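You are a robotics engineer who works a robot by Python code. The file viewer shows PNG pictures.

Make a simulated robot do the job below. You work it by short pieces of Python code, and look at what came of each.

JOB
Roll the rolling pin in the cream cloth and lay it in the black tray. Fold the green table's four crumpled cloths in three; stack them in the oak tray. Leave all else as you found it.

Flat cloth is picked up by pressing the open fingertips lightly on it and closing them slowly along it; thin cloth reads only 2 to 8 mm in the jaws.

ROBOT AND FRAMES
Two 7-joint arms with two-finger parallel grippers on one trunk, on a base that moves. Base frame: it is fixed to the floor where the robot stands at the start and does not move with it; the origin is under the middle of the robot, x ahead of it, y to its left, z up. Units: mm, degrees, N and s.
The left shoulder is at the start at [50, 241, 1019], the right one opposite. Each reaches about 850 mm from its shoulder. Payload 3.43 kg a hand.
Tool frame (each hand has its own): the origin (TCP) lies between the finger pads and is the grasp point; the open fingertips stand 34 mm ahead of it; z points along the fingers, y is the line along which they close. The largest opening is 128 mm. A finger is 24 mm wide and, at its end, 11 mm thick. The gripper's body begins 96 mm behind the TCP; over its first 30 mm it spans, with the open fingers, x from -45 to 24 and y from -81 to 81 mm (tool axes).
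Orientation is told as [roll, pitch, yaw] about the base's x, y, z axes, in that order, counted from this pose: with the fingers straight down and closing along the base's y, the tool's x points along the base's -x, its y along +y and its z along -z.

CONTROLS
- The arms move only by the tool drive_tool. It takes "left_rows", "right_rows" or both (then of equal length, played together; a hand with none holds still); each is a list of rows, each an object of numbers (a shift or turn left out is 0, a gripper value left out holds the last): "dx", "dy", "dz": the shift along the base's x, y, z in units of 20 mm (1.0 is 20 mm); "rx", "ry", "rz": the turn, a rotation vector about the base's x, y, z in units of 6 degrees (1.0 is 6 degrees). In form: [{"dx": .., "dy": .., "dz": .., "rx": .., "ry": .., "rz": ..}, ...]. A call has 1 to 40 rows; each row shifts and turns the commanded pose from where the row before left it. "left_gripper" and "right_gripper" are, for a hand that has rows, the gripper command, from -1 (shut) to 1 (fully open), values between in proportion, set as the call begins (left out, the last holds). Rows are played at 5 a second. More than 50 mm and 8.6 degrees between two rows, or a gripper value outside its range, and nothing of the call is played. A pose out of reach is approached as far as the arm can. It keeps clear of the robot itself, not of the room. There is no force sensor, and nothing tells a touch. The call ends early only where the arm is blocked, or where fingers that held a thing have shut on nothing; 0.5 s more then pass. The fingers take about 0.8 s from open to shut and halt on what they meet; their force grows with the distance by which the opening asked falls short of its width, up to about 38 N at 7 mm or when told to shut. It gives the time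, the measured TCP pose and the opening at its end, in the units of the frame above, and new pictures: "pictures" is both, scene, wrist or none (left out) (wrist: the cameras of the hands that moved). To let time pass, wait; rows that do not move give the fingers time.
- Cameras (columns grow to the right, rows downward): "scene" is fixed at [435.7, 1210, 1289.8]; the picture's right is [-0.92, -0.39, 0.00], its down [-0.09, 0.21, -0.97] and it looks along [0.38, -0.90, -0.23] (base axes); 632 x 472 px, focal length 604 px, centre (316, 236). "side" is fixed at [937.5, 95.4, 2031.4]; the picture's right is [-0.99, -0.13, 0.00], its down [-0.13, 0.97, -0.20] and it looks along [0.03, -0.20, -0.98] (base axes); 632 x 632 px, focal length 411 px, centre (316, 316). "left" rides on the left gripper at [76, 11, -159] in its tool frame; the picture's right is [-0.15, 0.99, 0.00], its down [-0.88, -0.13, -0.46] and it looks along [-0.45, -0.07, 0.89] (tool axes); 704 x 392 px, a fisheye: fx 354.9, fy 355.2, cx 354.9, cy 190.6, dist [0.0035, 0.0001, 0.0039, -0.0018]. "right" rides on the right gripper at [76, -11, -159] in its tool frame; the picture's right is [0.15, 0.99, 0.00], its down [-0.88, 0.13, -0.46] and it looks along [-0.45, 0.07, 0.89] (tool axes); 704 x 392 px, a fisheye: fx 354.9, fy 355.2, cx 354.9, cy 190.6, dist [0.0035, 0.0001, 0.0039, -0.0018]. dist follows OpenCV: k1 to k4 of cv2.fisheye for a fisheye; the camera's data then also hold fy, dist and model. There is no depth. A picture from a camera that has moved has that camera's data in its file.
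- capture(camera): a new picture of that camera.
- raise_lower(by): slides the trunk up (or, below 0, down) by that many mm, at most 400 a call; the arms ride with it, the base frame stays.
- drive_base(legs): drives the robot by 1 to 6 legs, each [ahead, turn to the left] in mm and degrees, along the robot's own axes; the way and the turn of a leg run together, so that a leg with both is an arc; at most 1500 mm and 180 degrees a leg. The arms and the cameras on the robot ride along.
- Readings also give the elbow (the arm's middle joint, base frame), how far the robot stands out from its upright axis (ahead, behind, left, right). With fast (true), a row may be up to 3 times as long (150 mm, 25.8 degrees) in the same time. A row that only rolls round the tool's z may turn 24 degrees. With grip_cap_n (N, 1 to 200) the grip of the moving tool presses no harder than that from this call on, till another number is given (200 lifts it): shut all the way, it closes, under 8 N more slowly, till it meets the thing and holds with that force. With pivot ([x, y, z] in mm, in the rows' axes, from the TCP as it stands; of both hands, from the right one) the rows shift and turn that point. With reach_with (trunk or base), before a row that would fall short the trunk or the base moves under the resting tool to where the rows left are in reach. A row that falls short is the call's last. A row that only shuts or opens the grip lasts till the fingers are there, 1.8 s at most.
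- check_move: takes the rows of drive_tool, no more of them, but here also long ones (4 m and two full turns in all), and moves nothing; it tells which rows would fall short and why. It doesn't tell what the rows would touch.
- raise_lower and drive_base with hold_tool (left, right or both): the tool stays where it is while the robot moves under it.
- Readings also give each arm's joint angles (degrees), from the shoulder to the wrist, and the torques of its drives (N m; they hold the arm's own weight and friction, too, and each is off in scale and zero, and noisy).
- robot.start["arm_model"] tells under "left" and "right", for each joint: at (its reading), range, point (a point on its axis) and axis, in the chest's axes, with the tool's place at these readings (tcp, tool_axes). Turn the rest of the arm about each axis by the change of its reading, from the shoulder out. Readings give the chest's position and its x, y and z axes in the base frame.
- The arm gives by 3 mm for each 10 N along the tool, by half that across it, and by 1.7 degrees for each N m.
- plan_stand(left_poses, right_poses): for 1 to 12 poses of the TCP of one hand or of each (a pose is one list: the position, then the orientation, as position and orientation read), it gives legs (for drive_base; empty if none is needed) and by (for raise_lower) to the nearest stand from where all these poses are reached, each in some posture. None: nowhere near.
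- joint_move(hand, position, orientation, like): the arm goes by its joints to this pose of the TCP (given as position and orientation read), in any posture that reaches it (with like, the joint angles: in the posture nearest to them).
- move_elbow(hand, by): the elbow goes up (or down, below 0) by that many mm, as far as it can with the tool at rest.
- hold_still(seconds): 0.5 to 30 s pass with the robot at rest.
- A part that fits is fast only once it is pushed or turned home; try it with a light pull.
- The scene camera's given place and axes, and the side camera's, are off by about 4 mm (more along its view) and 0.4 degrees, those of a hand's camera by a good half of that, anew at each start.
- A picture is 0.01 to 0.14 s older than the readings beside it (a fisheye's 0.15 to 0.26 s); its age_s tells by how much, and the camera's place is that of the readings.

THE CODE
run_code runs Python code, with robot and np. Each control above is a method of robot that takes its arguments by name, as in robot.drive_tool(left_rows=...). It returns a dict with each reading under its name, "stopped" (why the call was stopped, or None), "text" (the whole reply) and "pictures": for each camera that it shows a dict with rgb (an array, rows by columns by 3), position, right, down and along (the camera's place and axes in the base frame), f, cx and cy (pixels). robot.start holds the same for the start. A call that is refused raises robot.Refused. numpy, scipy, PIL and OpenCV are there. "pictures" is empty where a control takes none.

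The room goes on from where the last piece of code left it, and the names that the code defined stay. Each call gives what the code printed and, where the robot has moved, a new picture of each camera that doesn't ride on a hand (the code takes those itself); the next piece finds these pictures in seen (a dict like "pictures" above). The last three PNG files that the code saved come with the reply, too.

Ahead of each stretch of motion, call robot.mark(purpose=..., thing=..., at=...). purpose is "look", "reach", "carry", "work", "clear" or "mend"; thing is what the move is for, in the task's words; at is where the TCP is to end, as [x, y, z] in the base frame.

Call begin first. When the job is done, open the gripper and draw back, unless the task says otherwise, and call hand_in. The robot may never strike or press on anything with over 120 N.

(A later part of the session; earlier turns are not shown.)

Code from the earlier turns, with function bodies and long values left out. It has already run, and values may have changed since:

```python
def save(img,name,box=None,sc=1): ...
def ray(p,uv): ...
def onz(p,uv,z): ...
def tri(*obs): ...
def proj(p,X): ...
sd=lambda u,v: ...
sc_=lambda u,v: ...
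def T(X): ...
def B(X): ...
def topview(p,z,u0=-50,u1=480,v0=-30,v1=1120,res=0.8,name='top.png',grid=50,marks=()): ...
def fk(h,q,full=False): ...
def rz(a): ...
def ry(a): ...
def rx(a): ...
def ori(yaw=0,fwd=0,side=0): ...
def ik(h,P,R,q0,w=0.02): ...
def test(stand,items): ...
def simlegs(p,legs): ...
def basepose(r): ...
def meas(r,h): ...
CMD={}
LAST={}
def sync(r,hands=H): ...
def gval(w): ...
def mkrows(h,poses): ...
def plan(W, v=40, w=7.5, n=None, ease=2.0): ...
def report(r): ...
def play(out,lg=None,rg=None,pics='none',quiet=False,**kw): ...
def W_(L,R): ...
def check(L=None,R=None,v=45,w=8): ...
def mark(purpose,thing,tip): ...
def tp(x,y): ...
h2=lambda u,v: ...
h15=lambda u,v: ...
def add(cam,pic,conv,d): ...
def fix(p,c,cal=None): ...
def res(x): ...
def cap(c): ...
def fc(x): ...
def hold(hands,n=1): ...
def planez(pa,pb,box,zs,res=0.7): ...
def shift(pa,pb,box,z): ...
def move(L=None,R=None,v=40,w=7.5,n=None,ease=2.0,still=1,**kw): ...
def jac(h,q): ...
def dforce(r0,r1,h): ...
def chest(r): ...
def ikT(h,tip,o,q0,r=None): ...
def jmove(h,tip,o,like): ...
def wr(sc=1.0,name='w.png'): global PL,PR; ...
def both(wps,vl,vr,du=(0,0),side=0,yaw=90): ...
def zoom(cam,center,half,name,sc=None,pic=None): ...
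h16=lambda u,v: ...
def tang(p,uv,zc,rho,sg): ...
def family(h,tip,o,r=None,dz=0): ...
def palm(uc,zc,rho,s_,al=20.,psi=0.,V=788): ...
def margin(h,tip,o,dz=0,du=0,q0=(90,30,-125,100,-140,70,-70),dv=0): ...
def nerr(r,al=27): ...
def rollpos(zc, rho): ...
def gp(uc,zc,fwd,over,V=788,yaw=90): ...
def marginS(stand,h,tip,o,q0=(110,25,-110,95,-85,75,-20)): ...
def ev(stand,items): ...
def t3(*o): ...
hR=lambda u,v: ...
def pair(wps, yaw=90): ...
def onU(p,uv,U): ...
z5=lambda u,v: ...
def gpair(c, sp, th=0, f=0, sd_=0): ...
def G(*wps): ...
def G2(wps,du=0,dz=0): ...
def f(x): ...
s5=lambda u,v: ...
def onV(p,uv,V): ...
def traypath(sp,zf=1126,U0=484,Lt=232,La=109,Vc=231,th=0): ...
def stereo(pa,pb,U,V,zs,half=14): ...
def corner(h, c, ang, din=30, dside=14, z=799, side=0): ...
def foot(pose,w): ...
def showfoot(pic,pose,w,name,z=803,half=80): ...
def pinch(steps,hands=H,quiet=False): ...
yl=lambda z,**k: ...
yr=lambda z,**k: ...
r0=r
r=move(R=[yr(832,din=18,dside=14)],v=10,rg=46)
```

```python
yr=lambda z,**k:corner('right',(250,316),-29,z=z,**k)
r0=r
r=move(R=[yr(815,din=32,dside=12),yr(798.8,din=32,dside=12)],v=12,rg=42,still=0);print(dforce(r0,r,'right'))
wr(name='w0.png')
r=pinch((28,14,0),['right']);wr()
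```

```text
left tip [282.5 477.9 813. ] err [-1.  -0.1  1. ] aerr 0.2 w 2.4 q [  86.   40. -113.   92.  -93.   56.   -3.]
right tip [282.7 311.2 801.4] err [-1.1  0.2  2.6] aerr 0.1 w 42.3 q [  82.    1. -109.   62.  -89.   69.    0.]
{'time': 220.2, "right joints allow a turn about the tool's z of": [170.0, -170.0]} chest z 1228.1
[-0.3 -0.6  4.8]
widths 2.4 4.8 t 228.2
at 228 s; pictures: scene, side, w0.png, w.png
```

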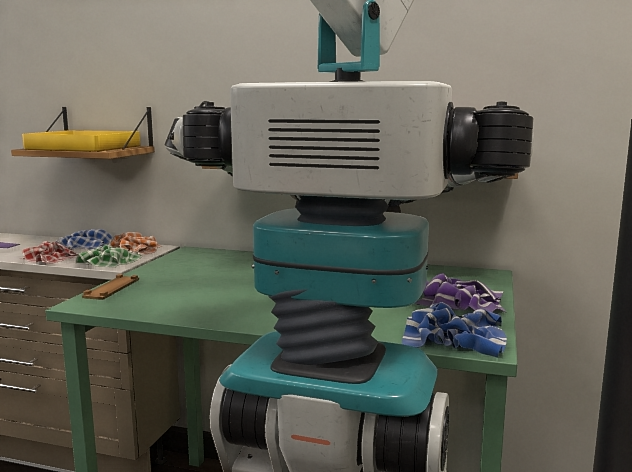

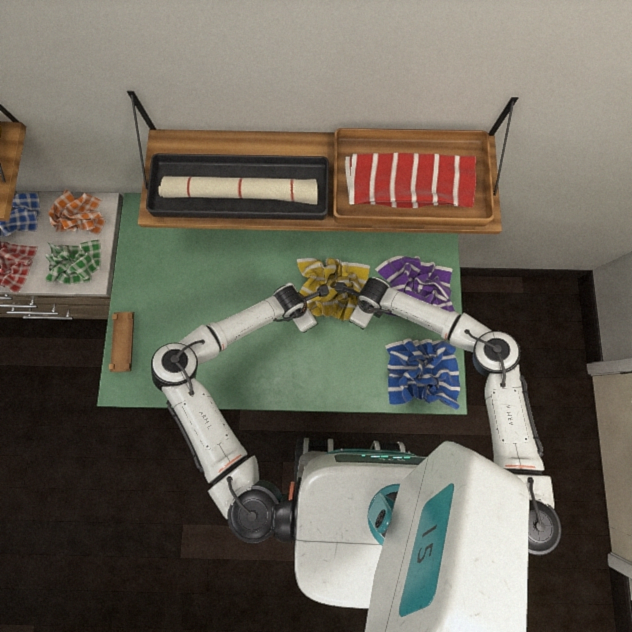

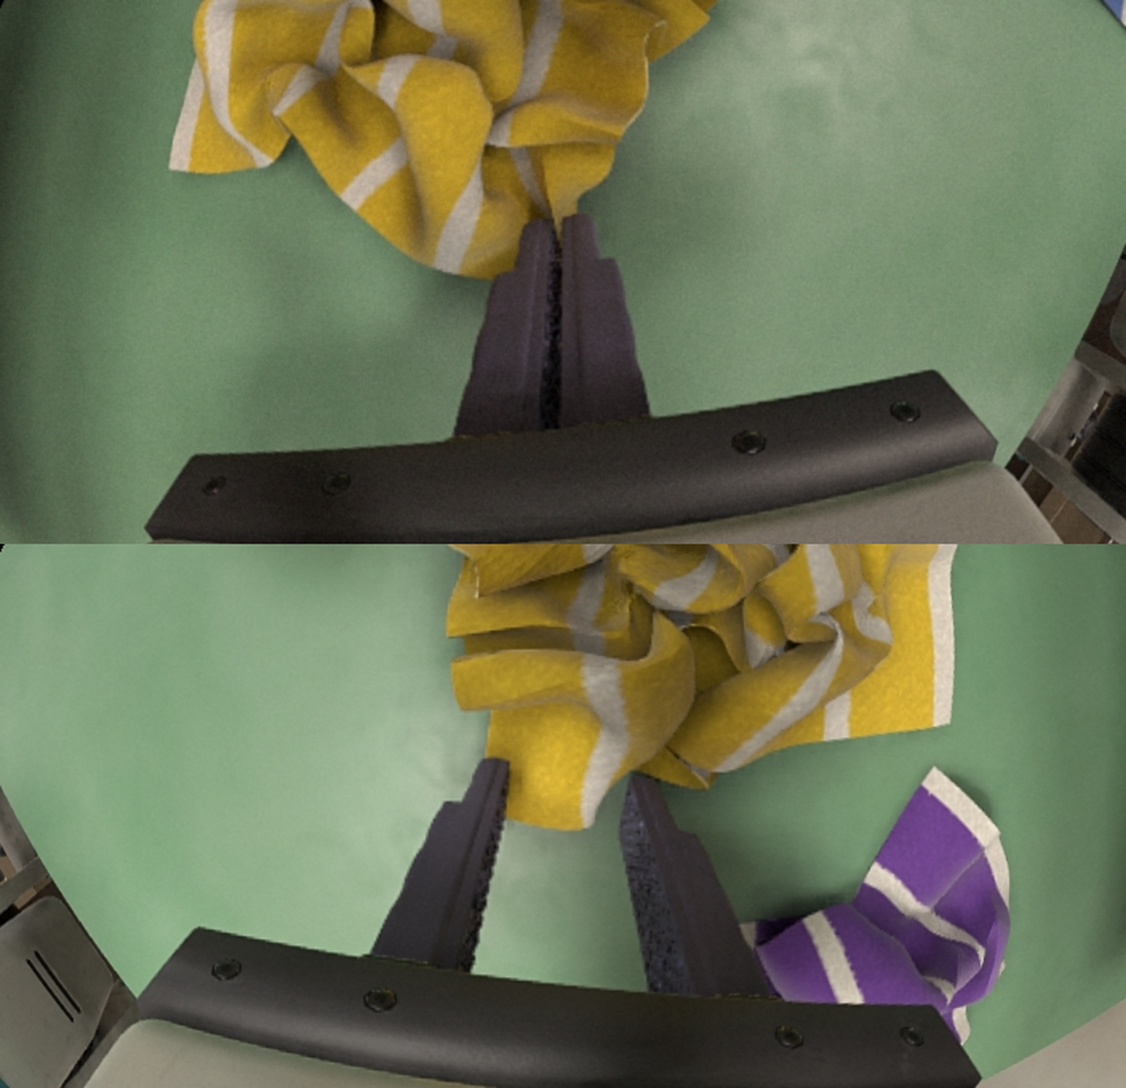

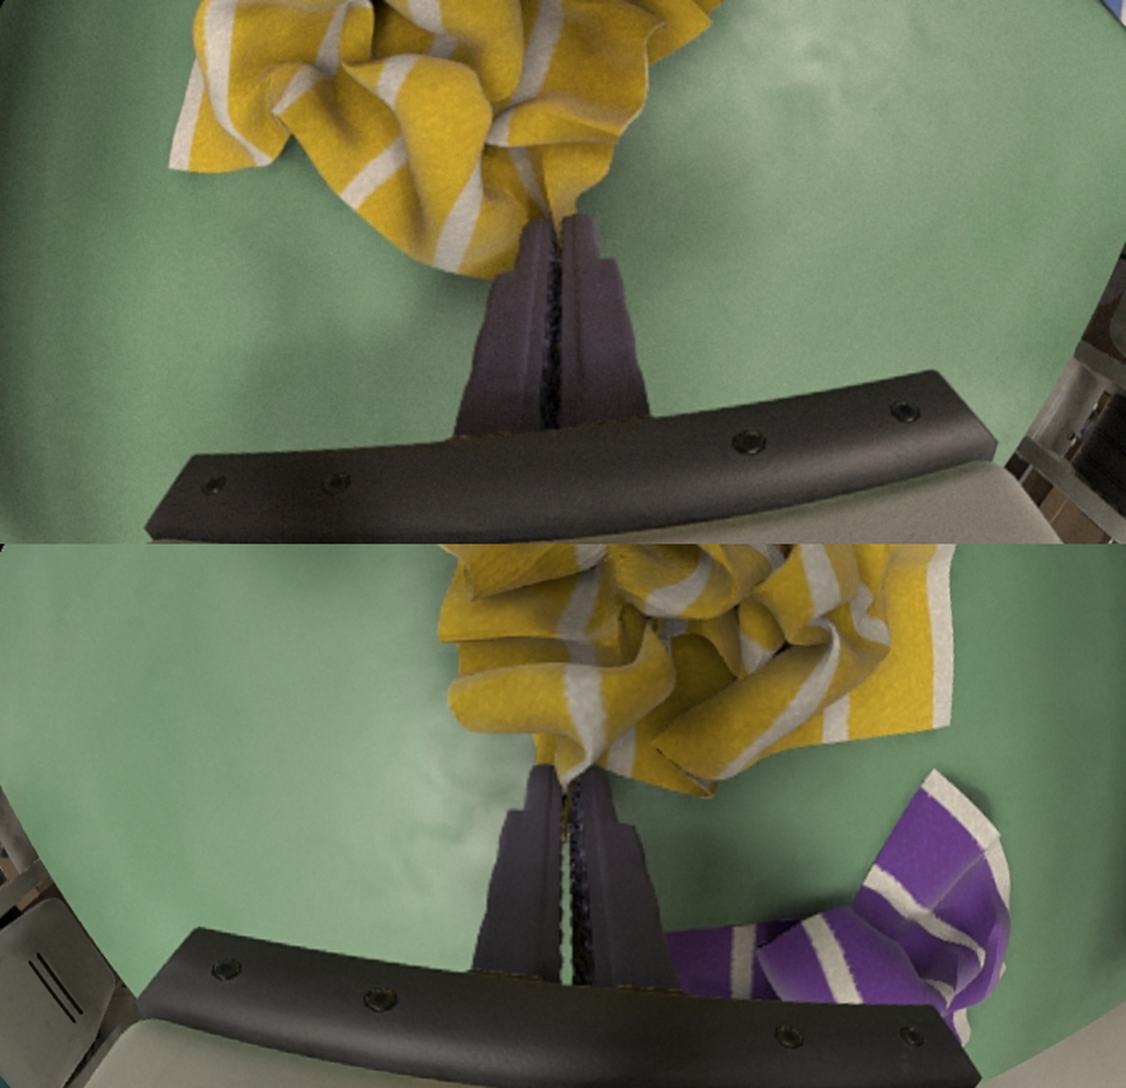

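```python
mark('work','yellow cloth',(320,625,1085))
Lw=[((290,515,870),rz(24)@ori(90,0,-6)),((300,570,980),(98,8,0)),((320,620,1085),(90,18,0))]
Rw=[((290,308,870),rz(-20)@ori(-90,0,0)),((300,305,980),(-97,8,0)),((320,305,1080),(-90,18,0))]
c_=check(L=Lw,R=Rw);r0=r
if 'every row' in c_['text']:
    r=move(L=Lw,R=Rw,v=34);print(dforce(r0,r,'left'),dforce(r0,r,'right'));wr()
    S2=cap('side');save(S2['rgb'],'b.png',(220,190,420,340),6)
```

```text
7 rows: every row is in reach
left tip [ 318.9  620.  1085.7] err [-1.1  0.   0.7] aerr 0.3 w 2.4 q [ 118.   59. -105.   99.  -87.   83.  -49.]
right tip [ 318.6  305.2 1080.7] err [-1.4  0.2  0.7] aerr 0.3 w 3.0 q [111.   9. -98.  81. -86.  83. -19.]
{'time': 231.0, "left joints allow a turn about the tool's z of": [120.0, -220.0], "right joints allow a turn about the tool's z of": [190.0, -150.0]} chest z 1227.4
[-3.   0.5  2.2] [-0.7 -0.4 -3.8]
at 232 s; pictures: scene, side, w.png, b.png
```

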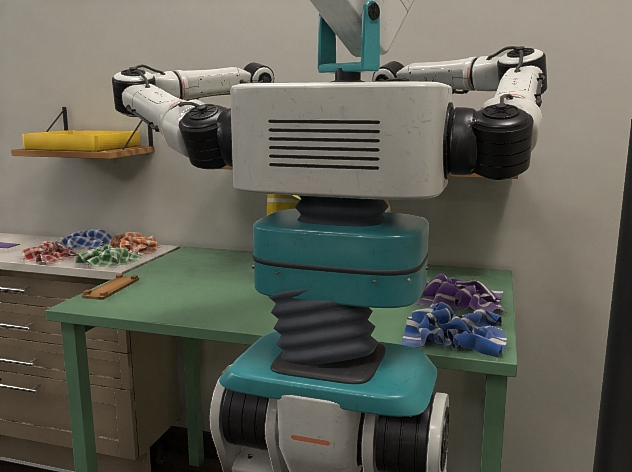

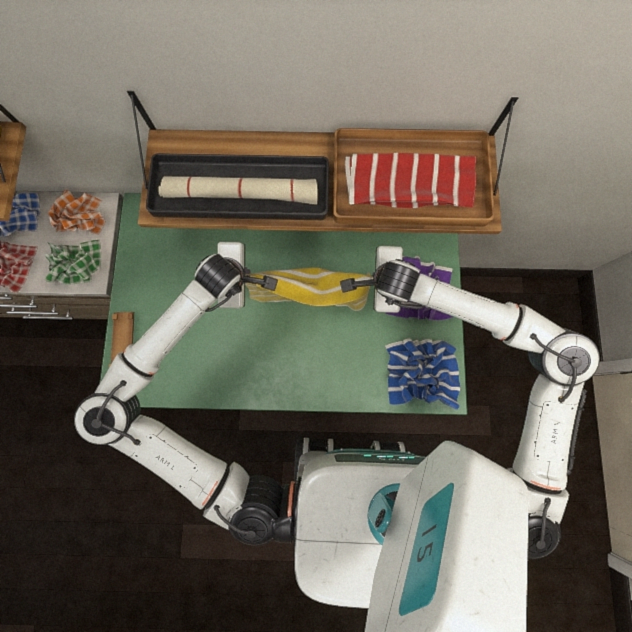

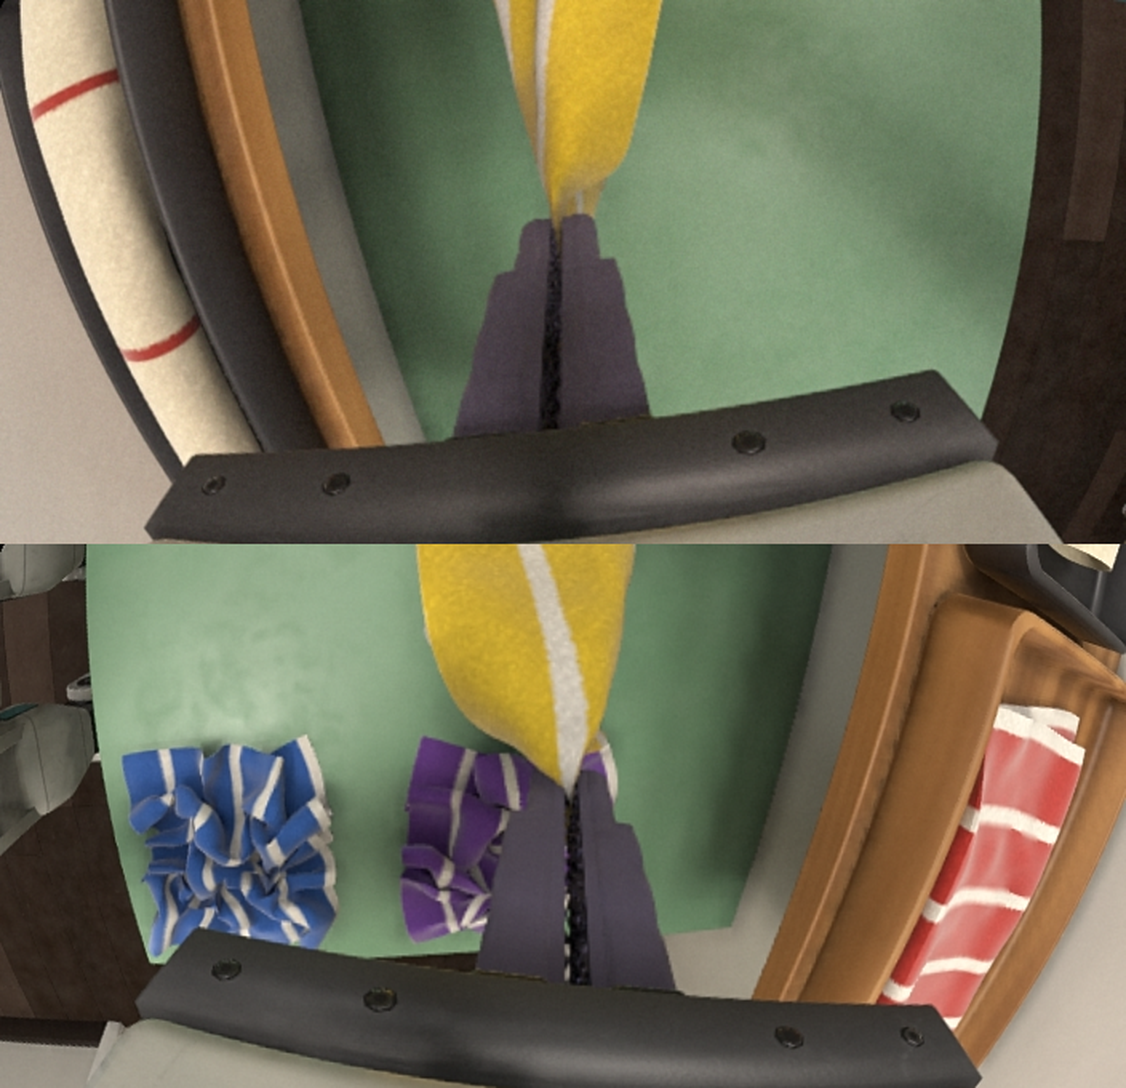

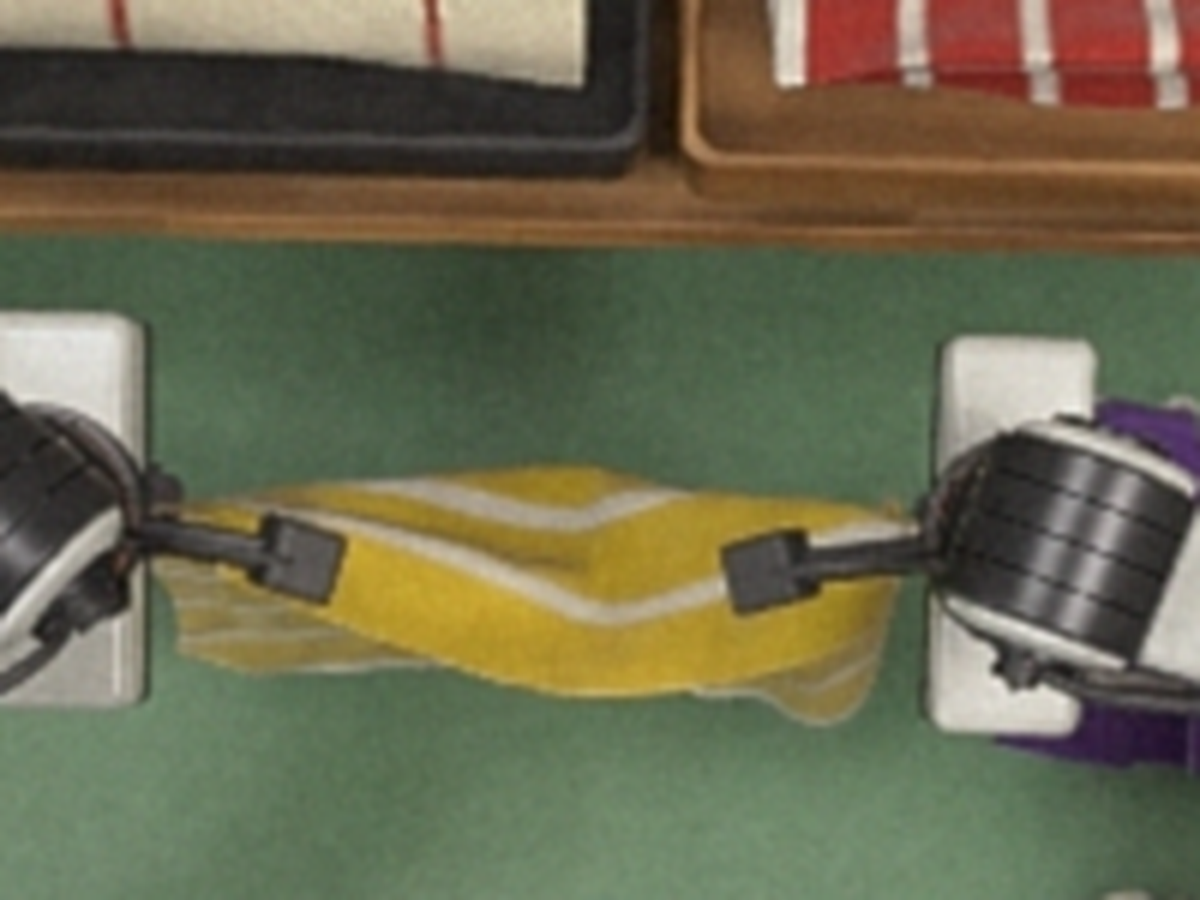

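```python
def tension(r0,r):
    return round(float(dforce(r0,r,'right')[1]-dforce(r0,r,'left')[1])/2,1),round(float((meas(r,'right')[0]-CMD['right'][0])[1]-(meas(r,'left')[0]-CMD['left'][0])[1]),1)
r0=r
r=move(L=[((350,643,1080),(90,23,0))],R=[((350,298,1070),(-90,23,0))],v=15);print(tension(r0,r))
wr();S2=cap('side');save(S2['rgb'],'b.png',(210,190,410,340),6)
```

```text
left tip [ 348.9  643.7 1080.5] err [-1.1  0.7  0.5] aerr 0.3 w 2.4 q [ 115.   61. -105.   97.  -91.   77.  -53.]
right tip [ 349.3  298.6 1070.2] err [-0.7  0.6  0.2] aerr 0.1 w 3.0 q [ 110.   10. -100.   81.  -92.   79.  -19.]
{'time': 236.0, "left joints allow a turn about the tool's z of": [120.0, -220.0], "right joints allow a turn about the tool's z of": [190.0, -150.0]} chest z 1227.4
(-0.1, -0.1)
at 237 s; pictures: scene, side, w.png, b.png
```

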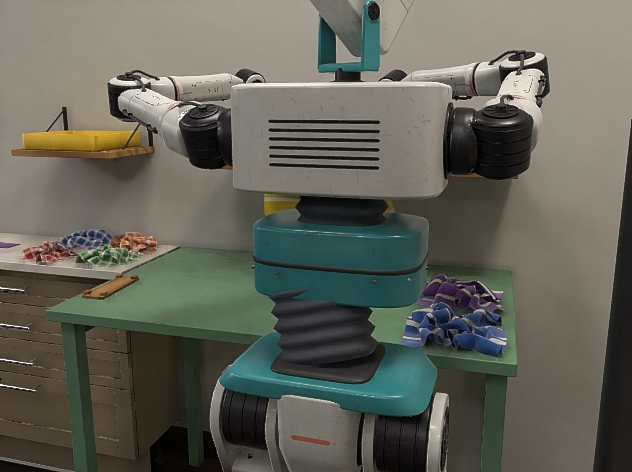

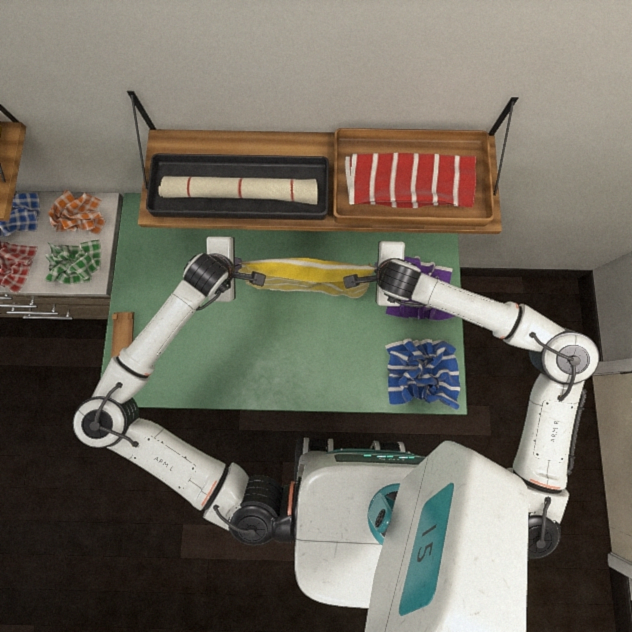

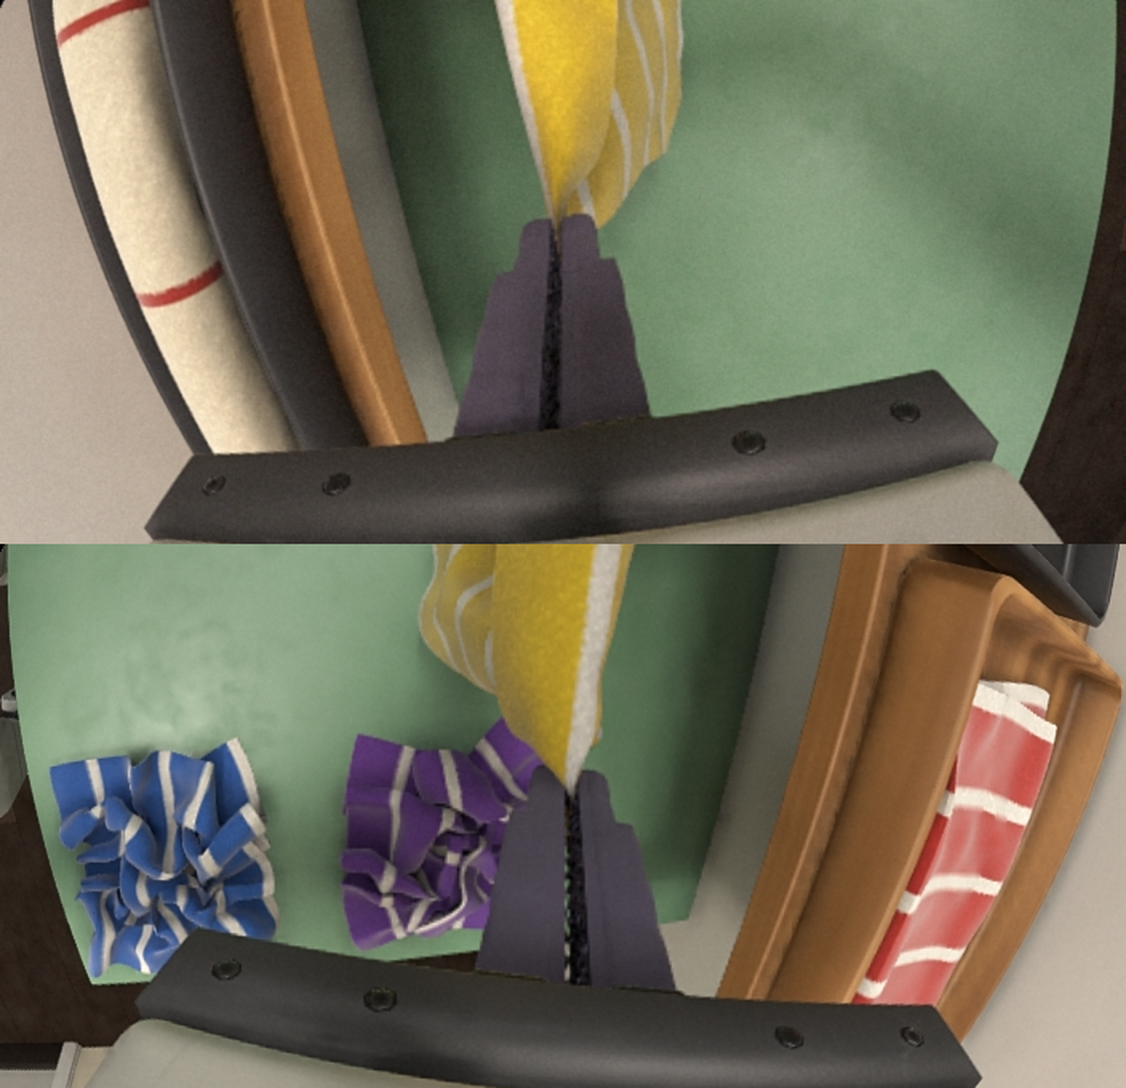

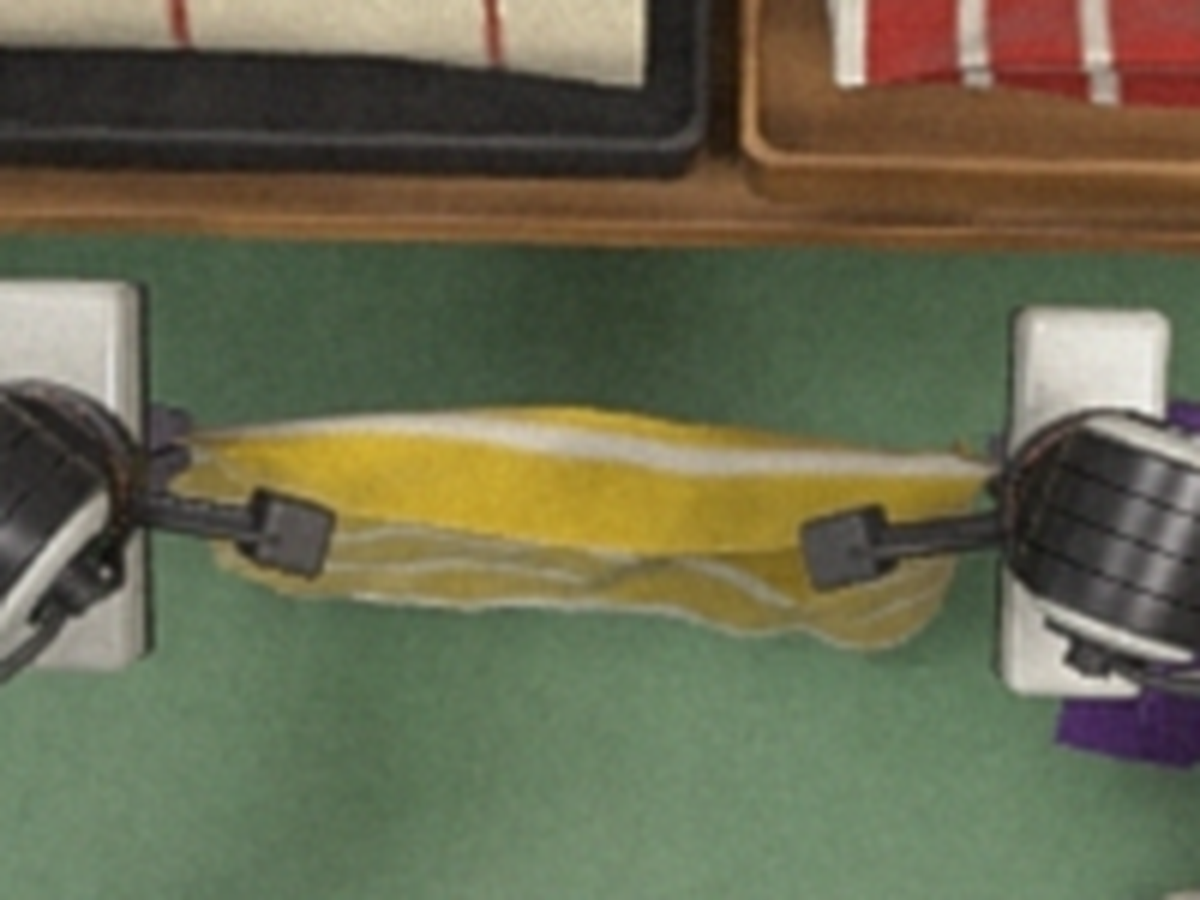

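```python
r=move(L=[((376,652,1072),(90,28,0))],R=[((376,294,1050),(-90,28,0))],v=12);tn=tension(r0,r);print(tn)
wr(name='w0.png')
def G2(wps,du=0,dz=0):
    a=G(*wps);out=[]
    for (p,R) in a['R']:
        k=min(1,max(0,(1050-p[2])/200));out.append((p+[du*k,0,-dz*(1-k)],R))
    a['R']=out;return a
wps=[((352,472,1025),358,0,26),((295,470,960),358,0,20),((230,468,900),358,0,12),((135,467,840),358,0,-2),((82,467,826),357,0,-12)]
a=G2(wps,22,22);c_=check(**a)
mark('work','yellow cloth',(75,645,801))
if 'every row' in c_['text'] and tn[0]<8:
    r=move(**a,v=[20,24,26,24,20],w=6);wr()
    S2=cap('side');_=topview(S2,801,-20,430,210,730,res=0.5,name='b.png')
```

```text
left tip [ 374.8  652.1 1072.4] err [-1.2  0.1  0.4] aerr 0.3 w 2.4 q [ 113.   62. -105.   97.  -96.   71.  -53.]
right tip [ 374.7  294.4 1050.4] err [-1.3  0.4  0.4] aerr 0.4 w 3.0 q [ 108.   10. -103.   82.  -98.   74.  -17.]
{'time': 239.4, "left joints allow a turn about the tool's z of": [120.0, -220.0], "right joints allow a turn about the tool's z of": [190.0, -150.0]} chest z 1227.4
(0.5, 0.3)
9 rows: every row is in reach
left tip [ 81.1 645.5 826.2] err [-0.9  0.   0.2] aerr 0.2 w 2.4 q [  95.   73. -124.  118.  -94.   72.  -45.]
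right tip [102.5 289.5 825.9] err [-1.5  1.  -0.1] aerr 0.2 w 3.0 q [  85.   13. -110.   99.  -86.   71.   -6.]
{'time': 244.3, "left joints allow a turn about the tool's z of": [120.0, -210.0], "right joints allow a turn about the tool's z of": [180.0, -160.0]} chest z 1227.8
at 244 s; pictures: scene, side, w0.png, w.png, b.png
```

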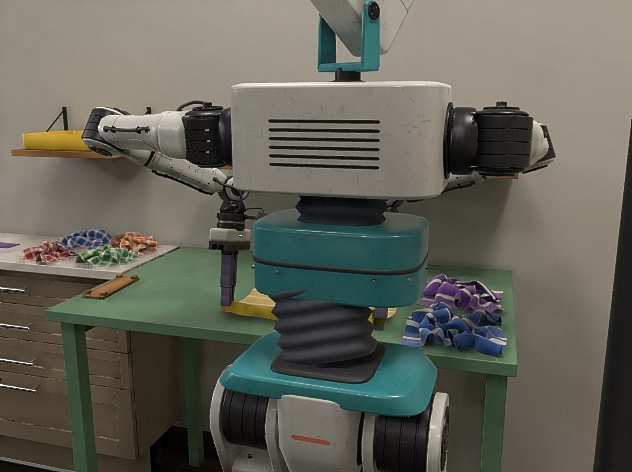

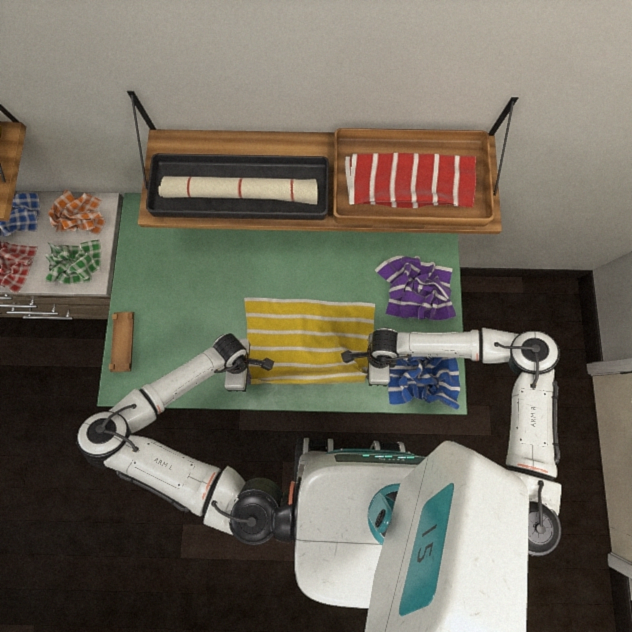

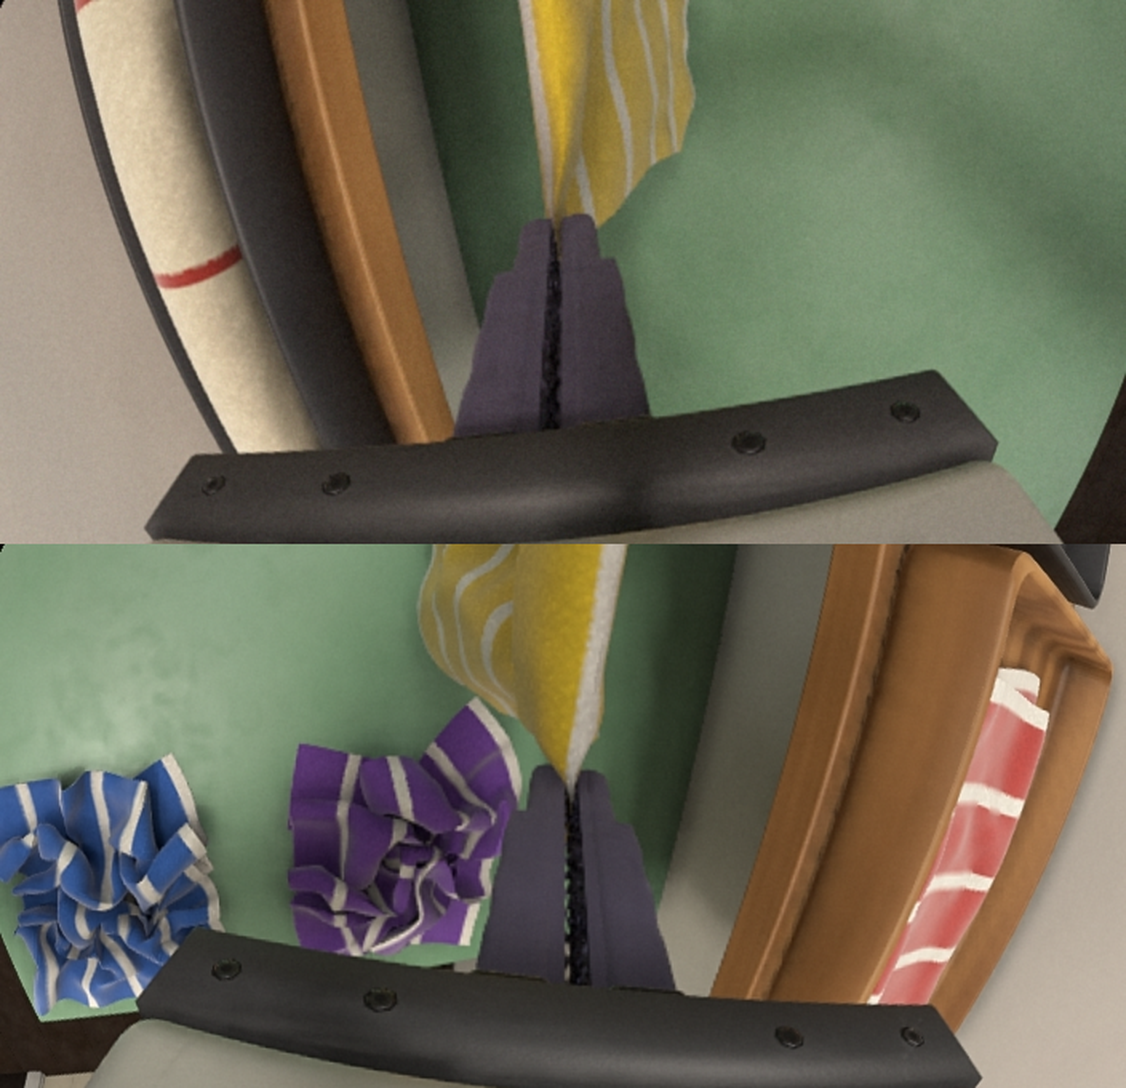

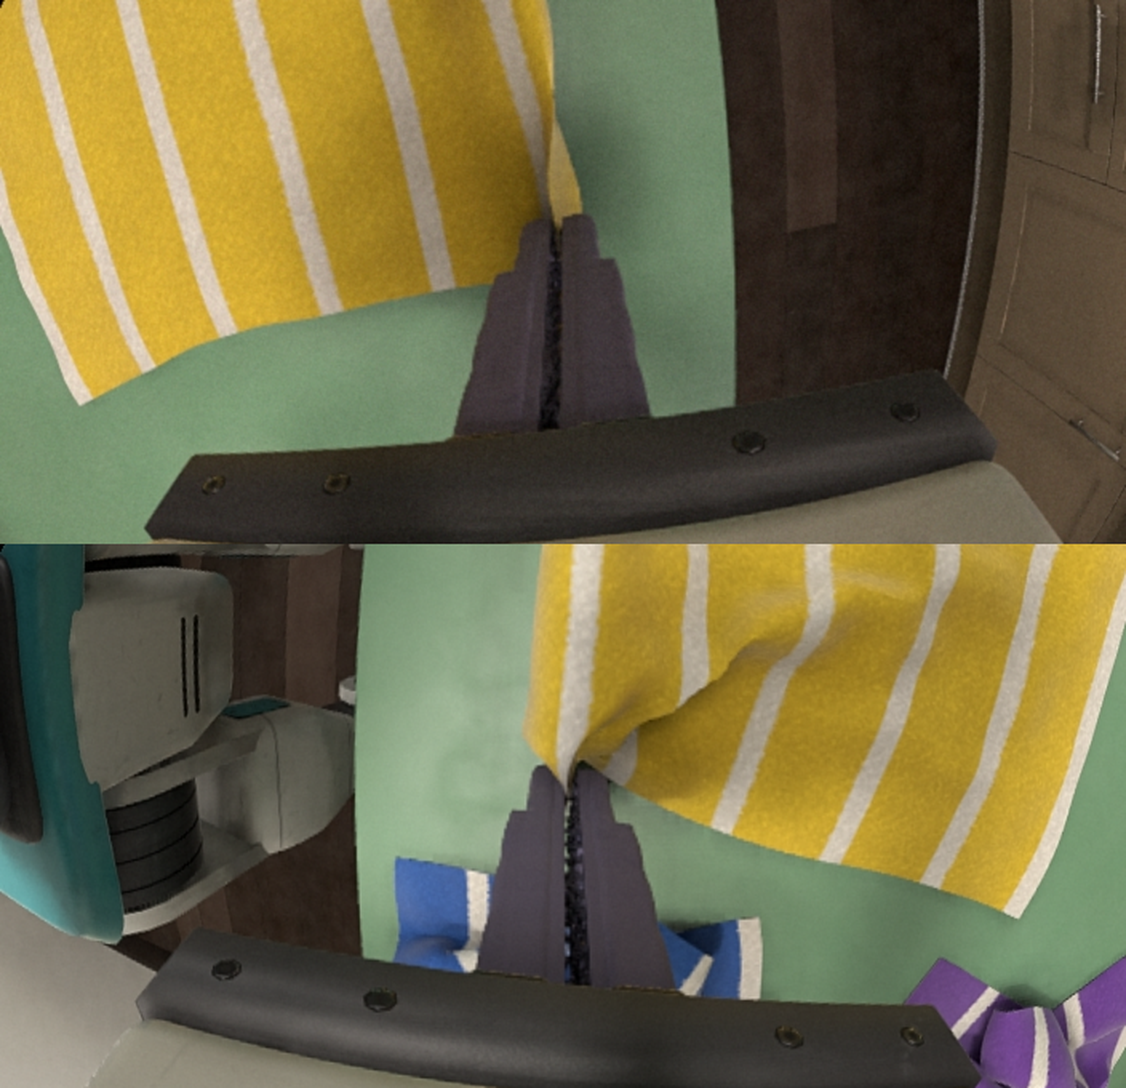

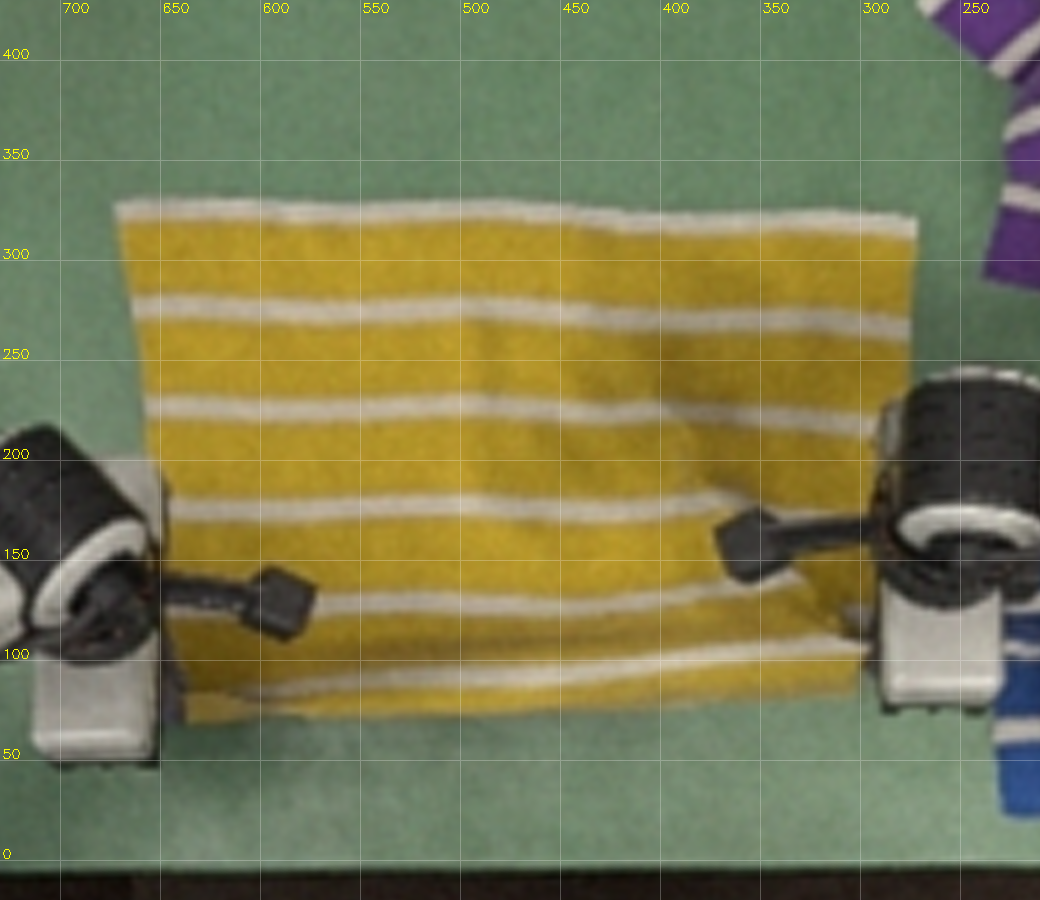

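```python
import inspect
PS=cap('side');topview(PS,801,-60,480,-30,760,0.7,'top.png');wr()
save(PS['rgb'],'s.png',None,1.5)
report(LAST['r'])
```

```text
left tip [ 81.1 645.5 826.2] err [-0.9  0.   0.2] aerr 0.2 w 2.4 q [  95.   73. -124.  118.  -94.   72.  -45.]
right tip [102.5 289.5 825.9] err [-1.5  1.  -0.1] aerr 0.2 w 3.0 q [  85.   13. -110.   99.  -86.   71.   -6.]
{'time': 244.3, "left joints allow a turn about the tool's z of": [120.0, -210.0], "right joints allow a turn about the tool's z of": [180.0, -160.0]} chest z 1227.8
at 244 s; pictures: top.png, w.png, s.png
```

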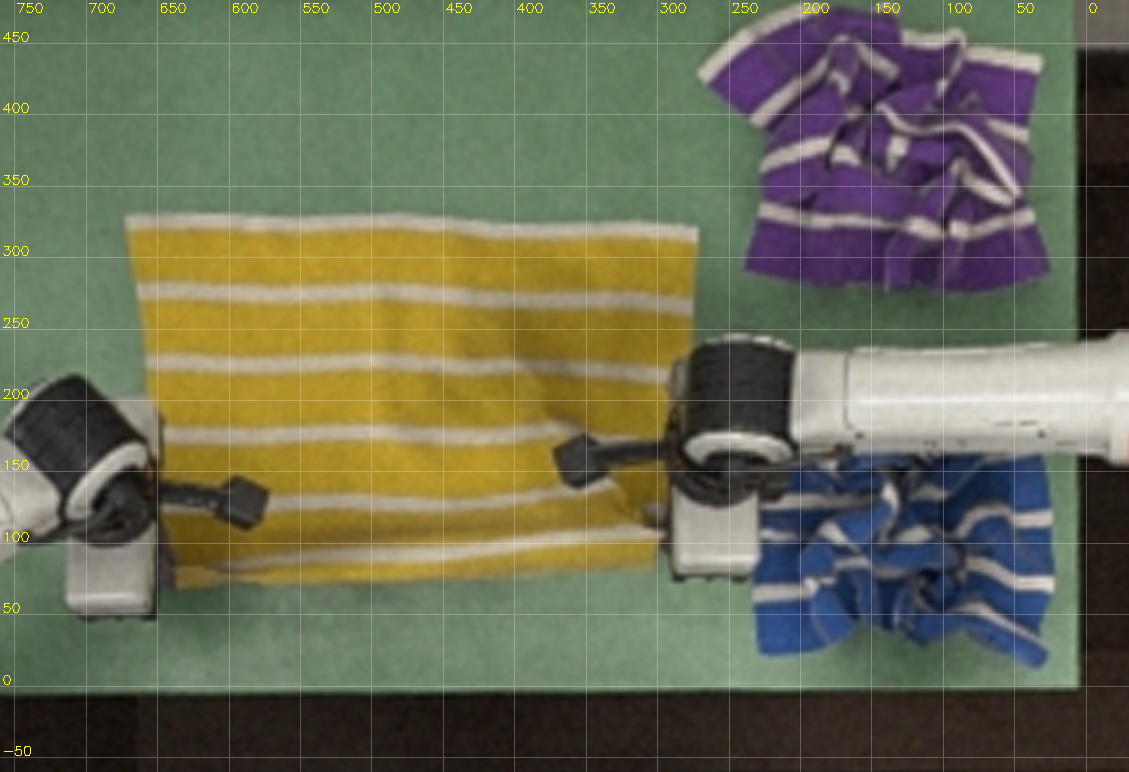

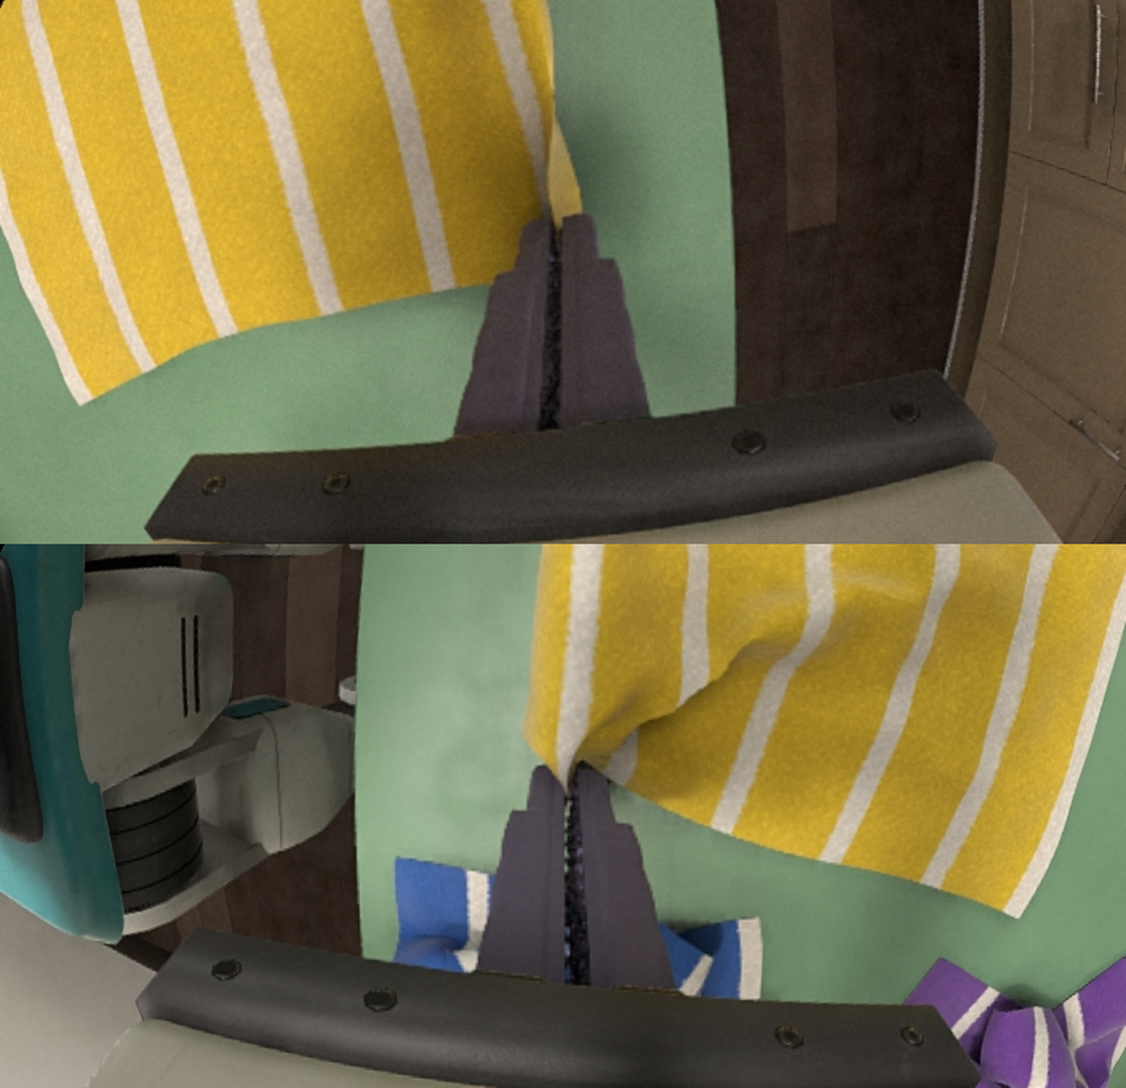

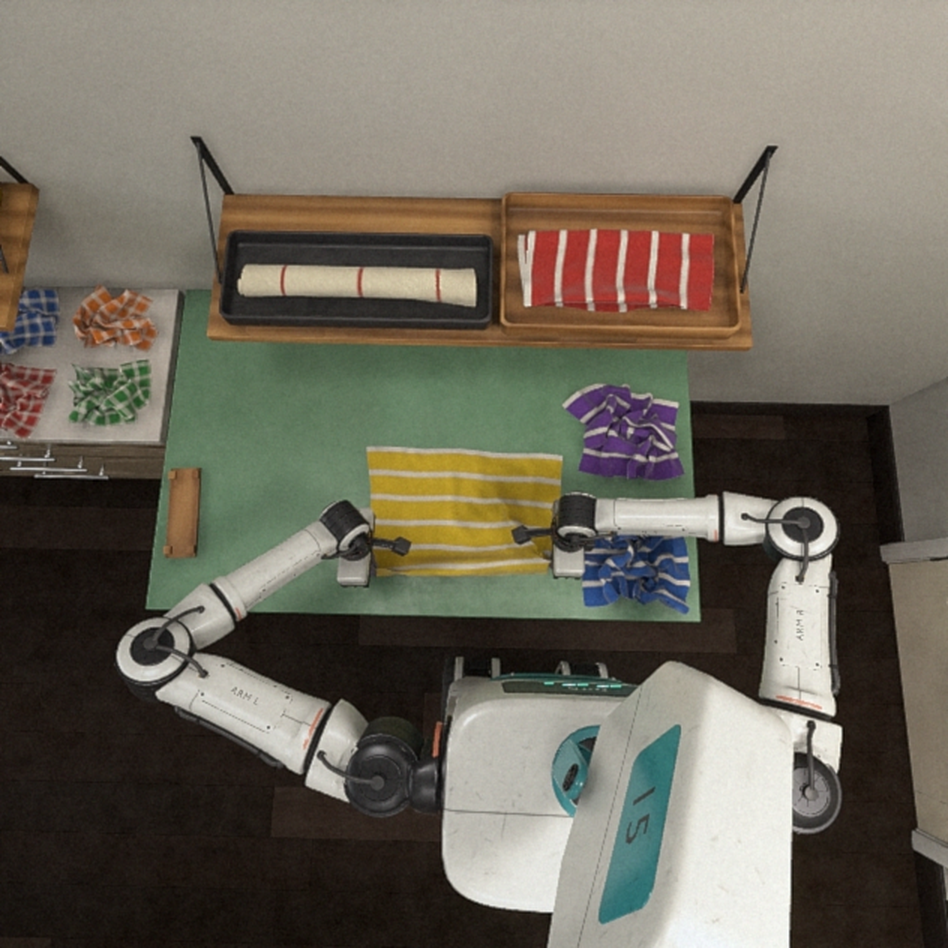

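```python
a=[cap('left') for i in range(6)];b=[cap('right') for i in range(6)]
av=lambda a:np.mean([p['rgb'].astype(float) for p in a],0).astype(np.uint8)
save(av(a),'a.png',(270,0,440,180),5);save(av(b),'b.png',(270,0,440,180),5)
sc=cap('scene');save(sc['rgb'],'s.png',None,1.6)
```

```text
at 244 s; pictures: a.png, b.png, s.png
```

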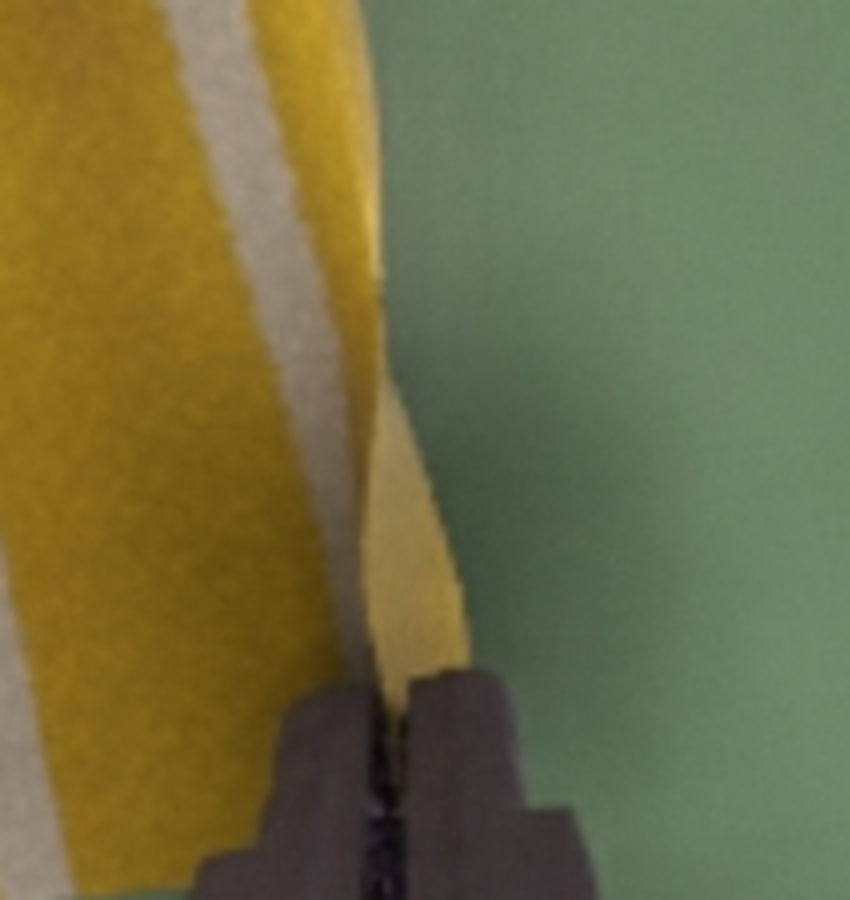

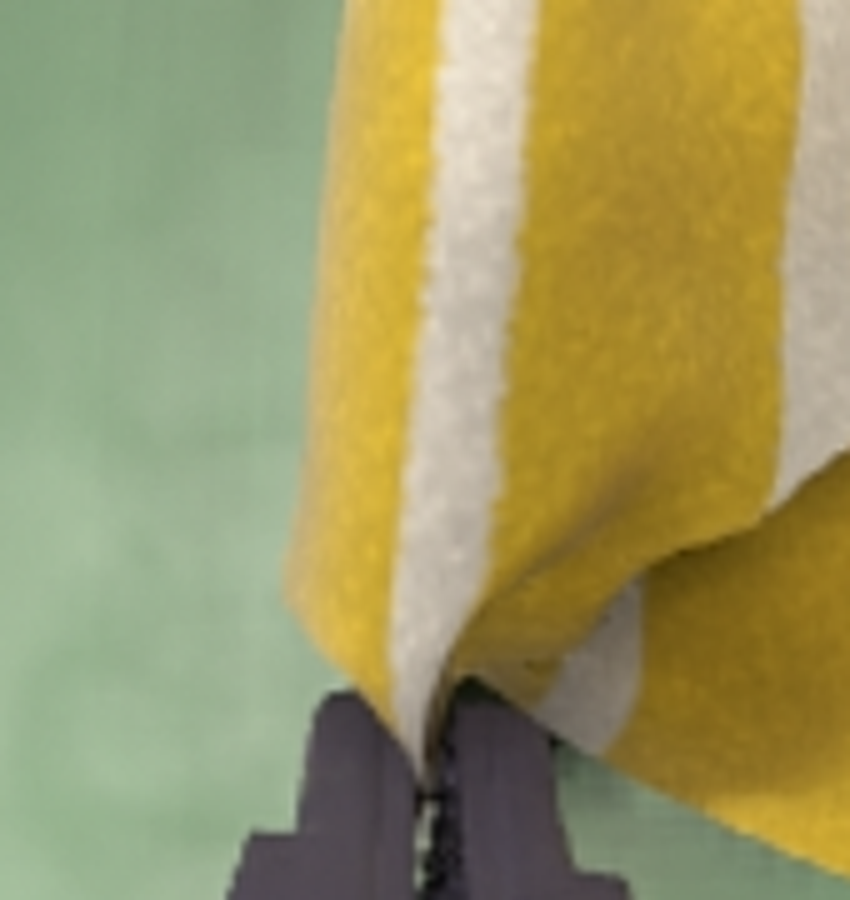

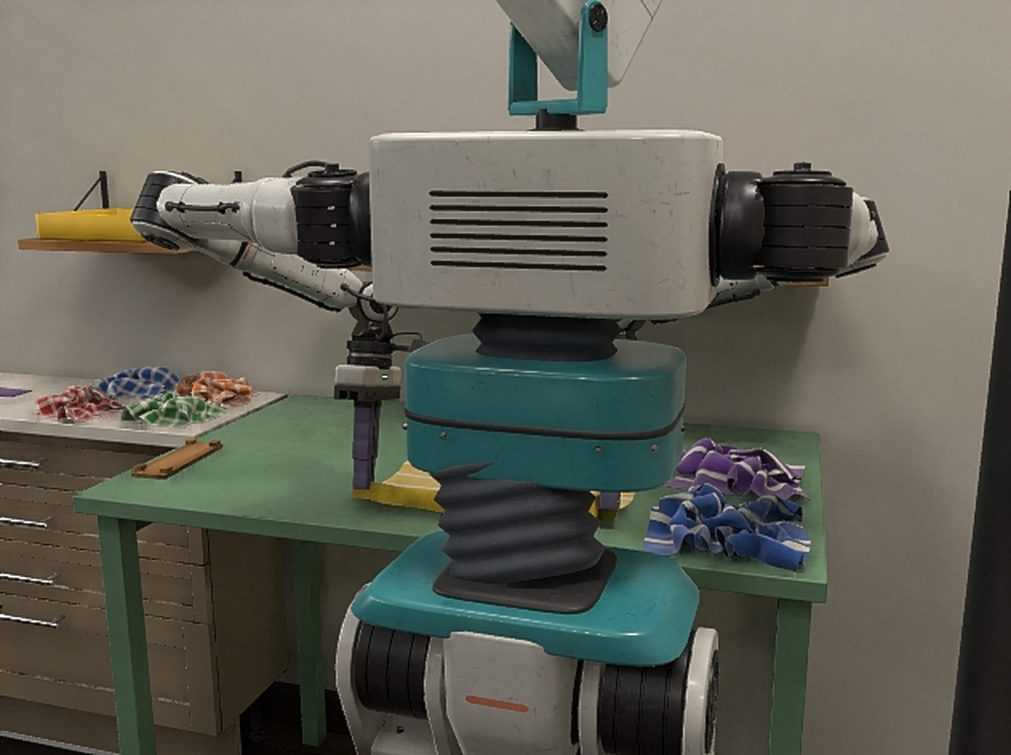

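```python
a=[cap('scene') for i in range(8)];im=av(a)
save(im,'a.png',(205,270,415,345),6)
a=[cap('side') for i in range(8)];PS=dict(a[0]);PS['rgb']=av(a);topview(PS,810,0,220,230,720,0.4,'top.png',25)
```

```text
at 244 s; pictures: a.png, top.png
```

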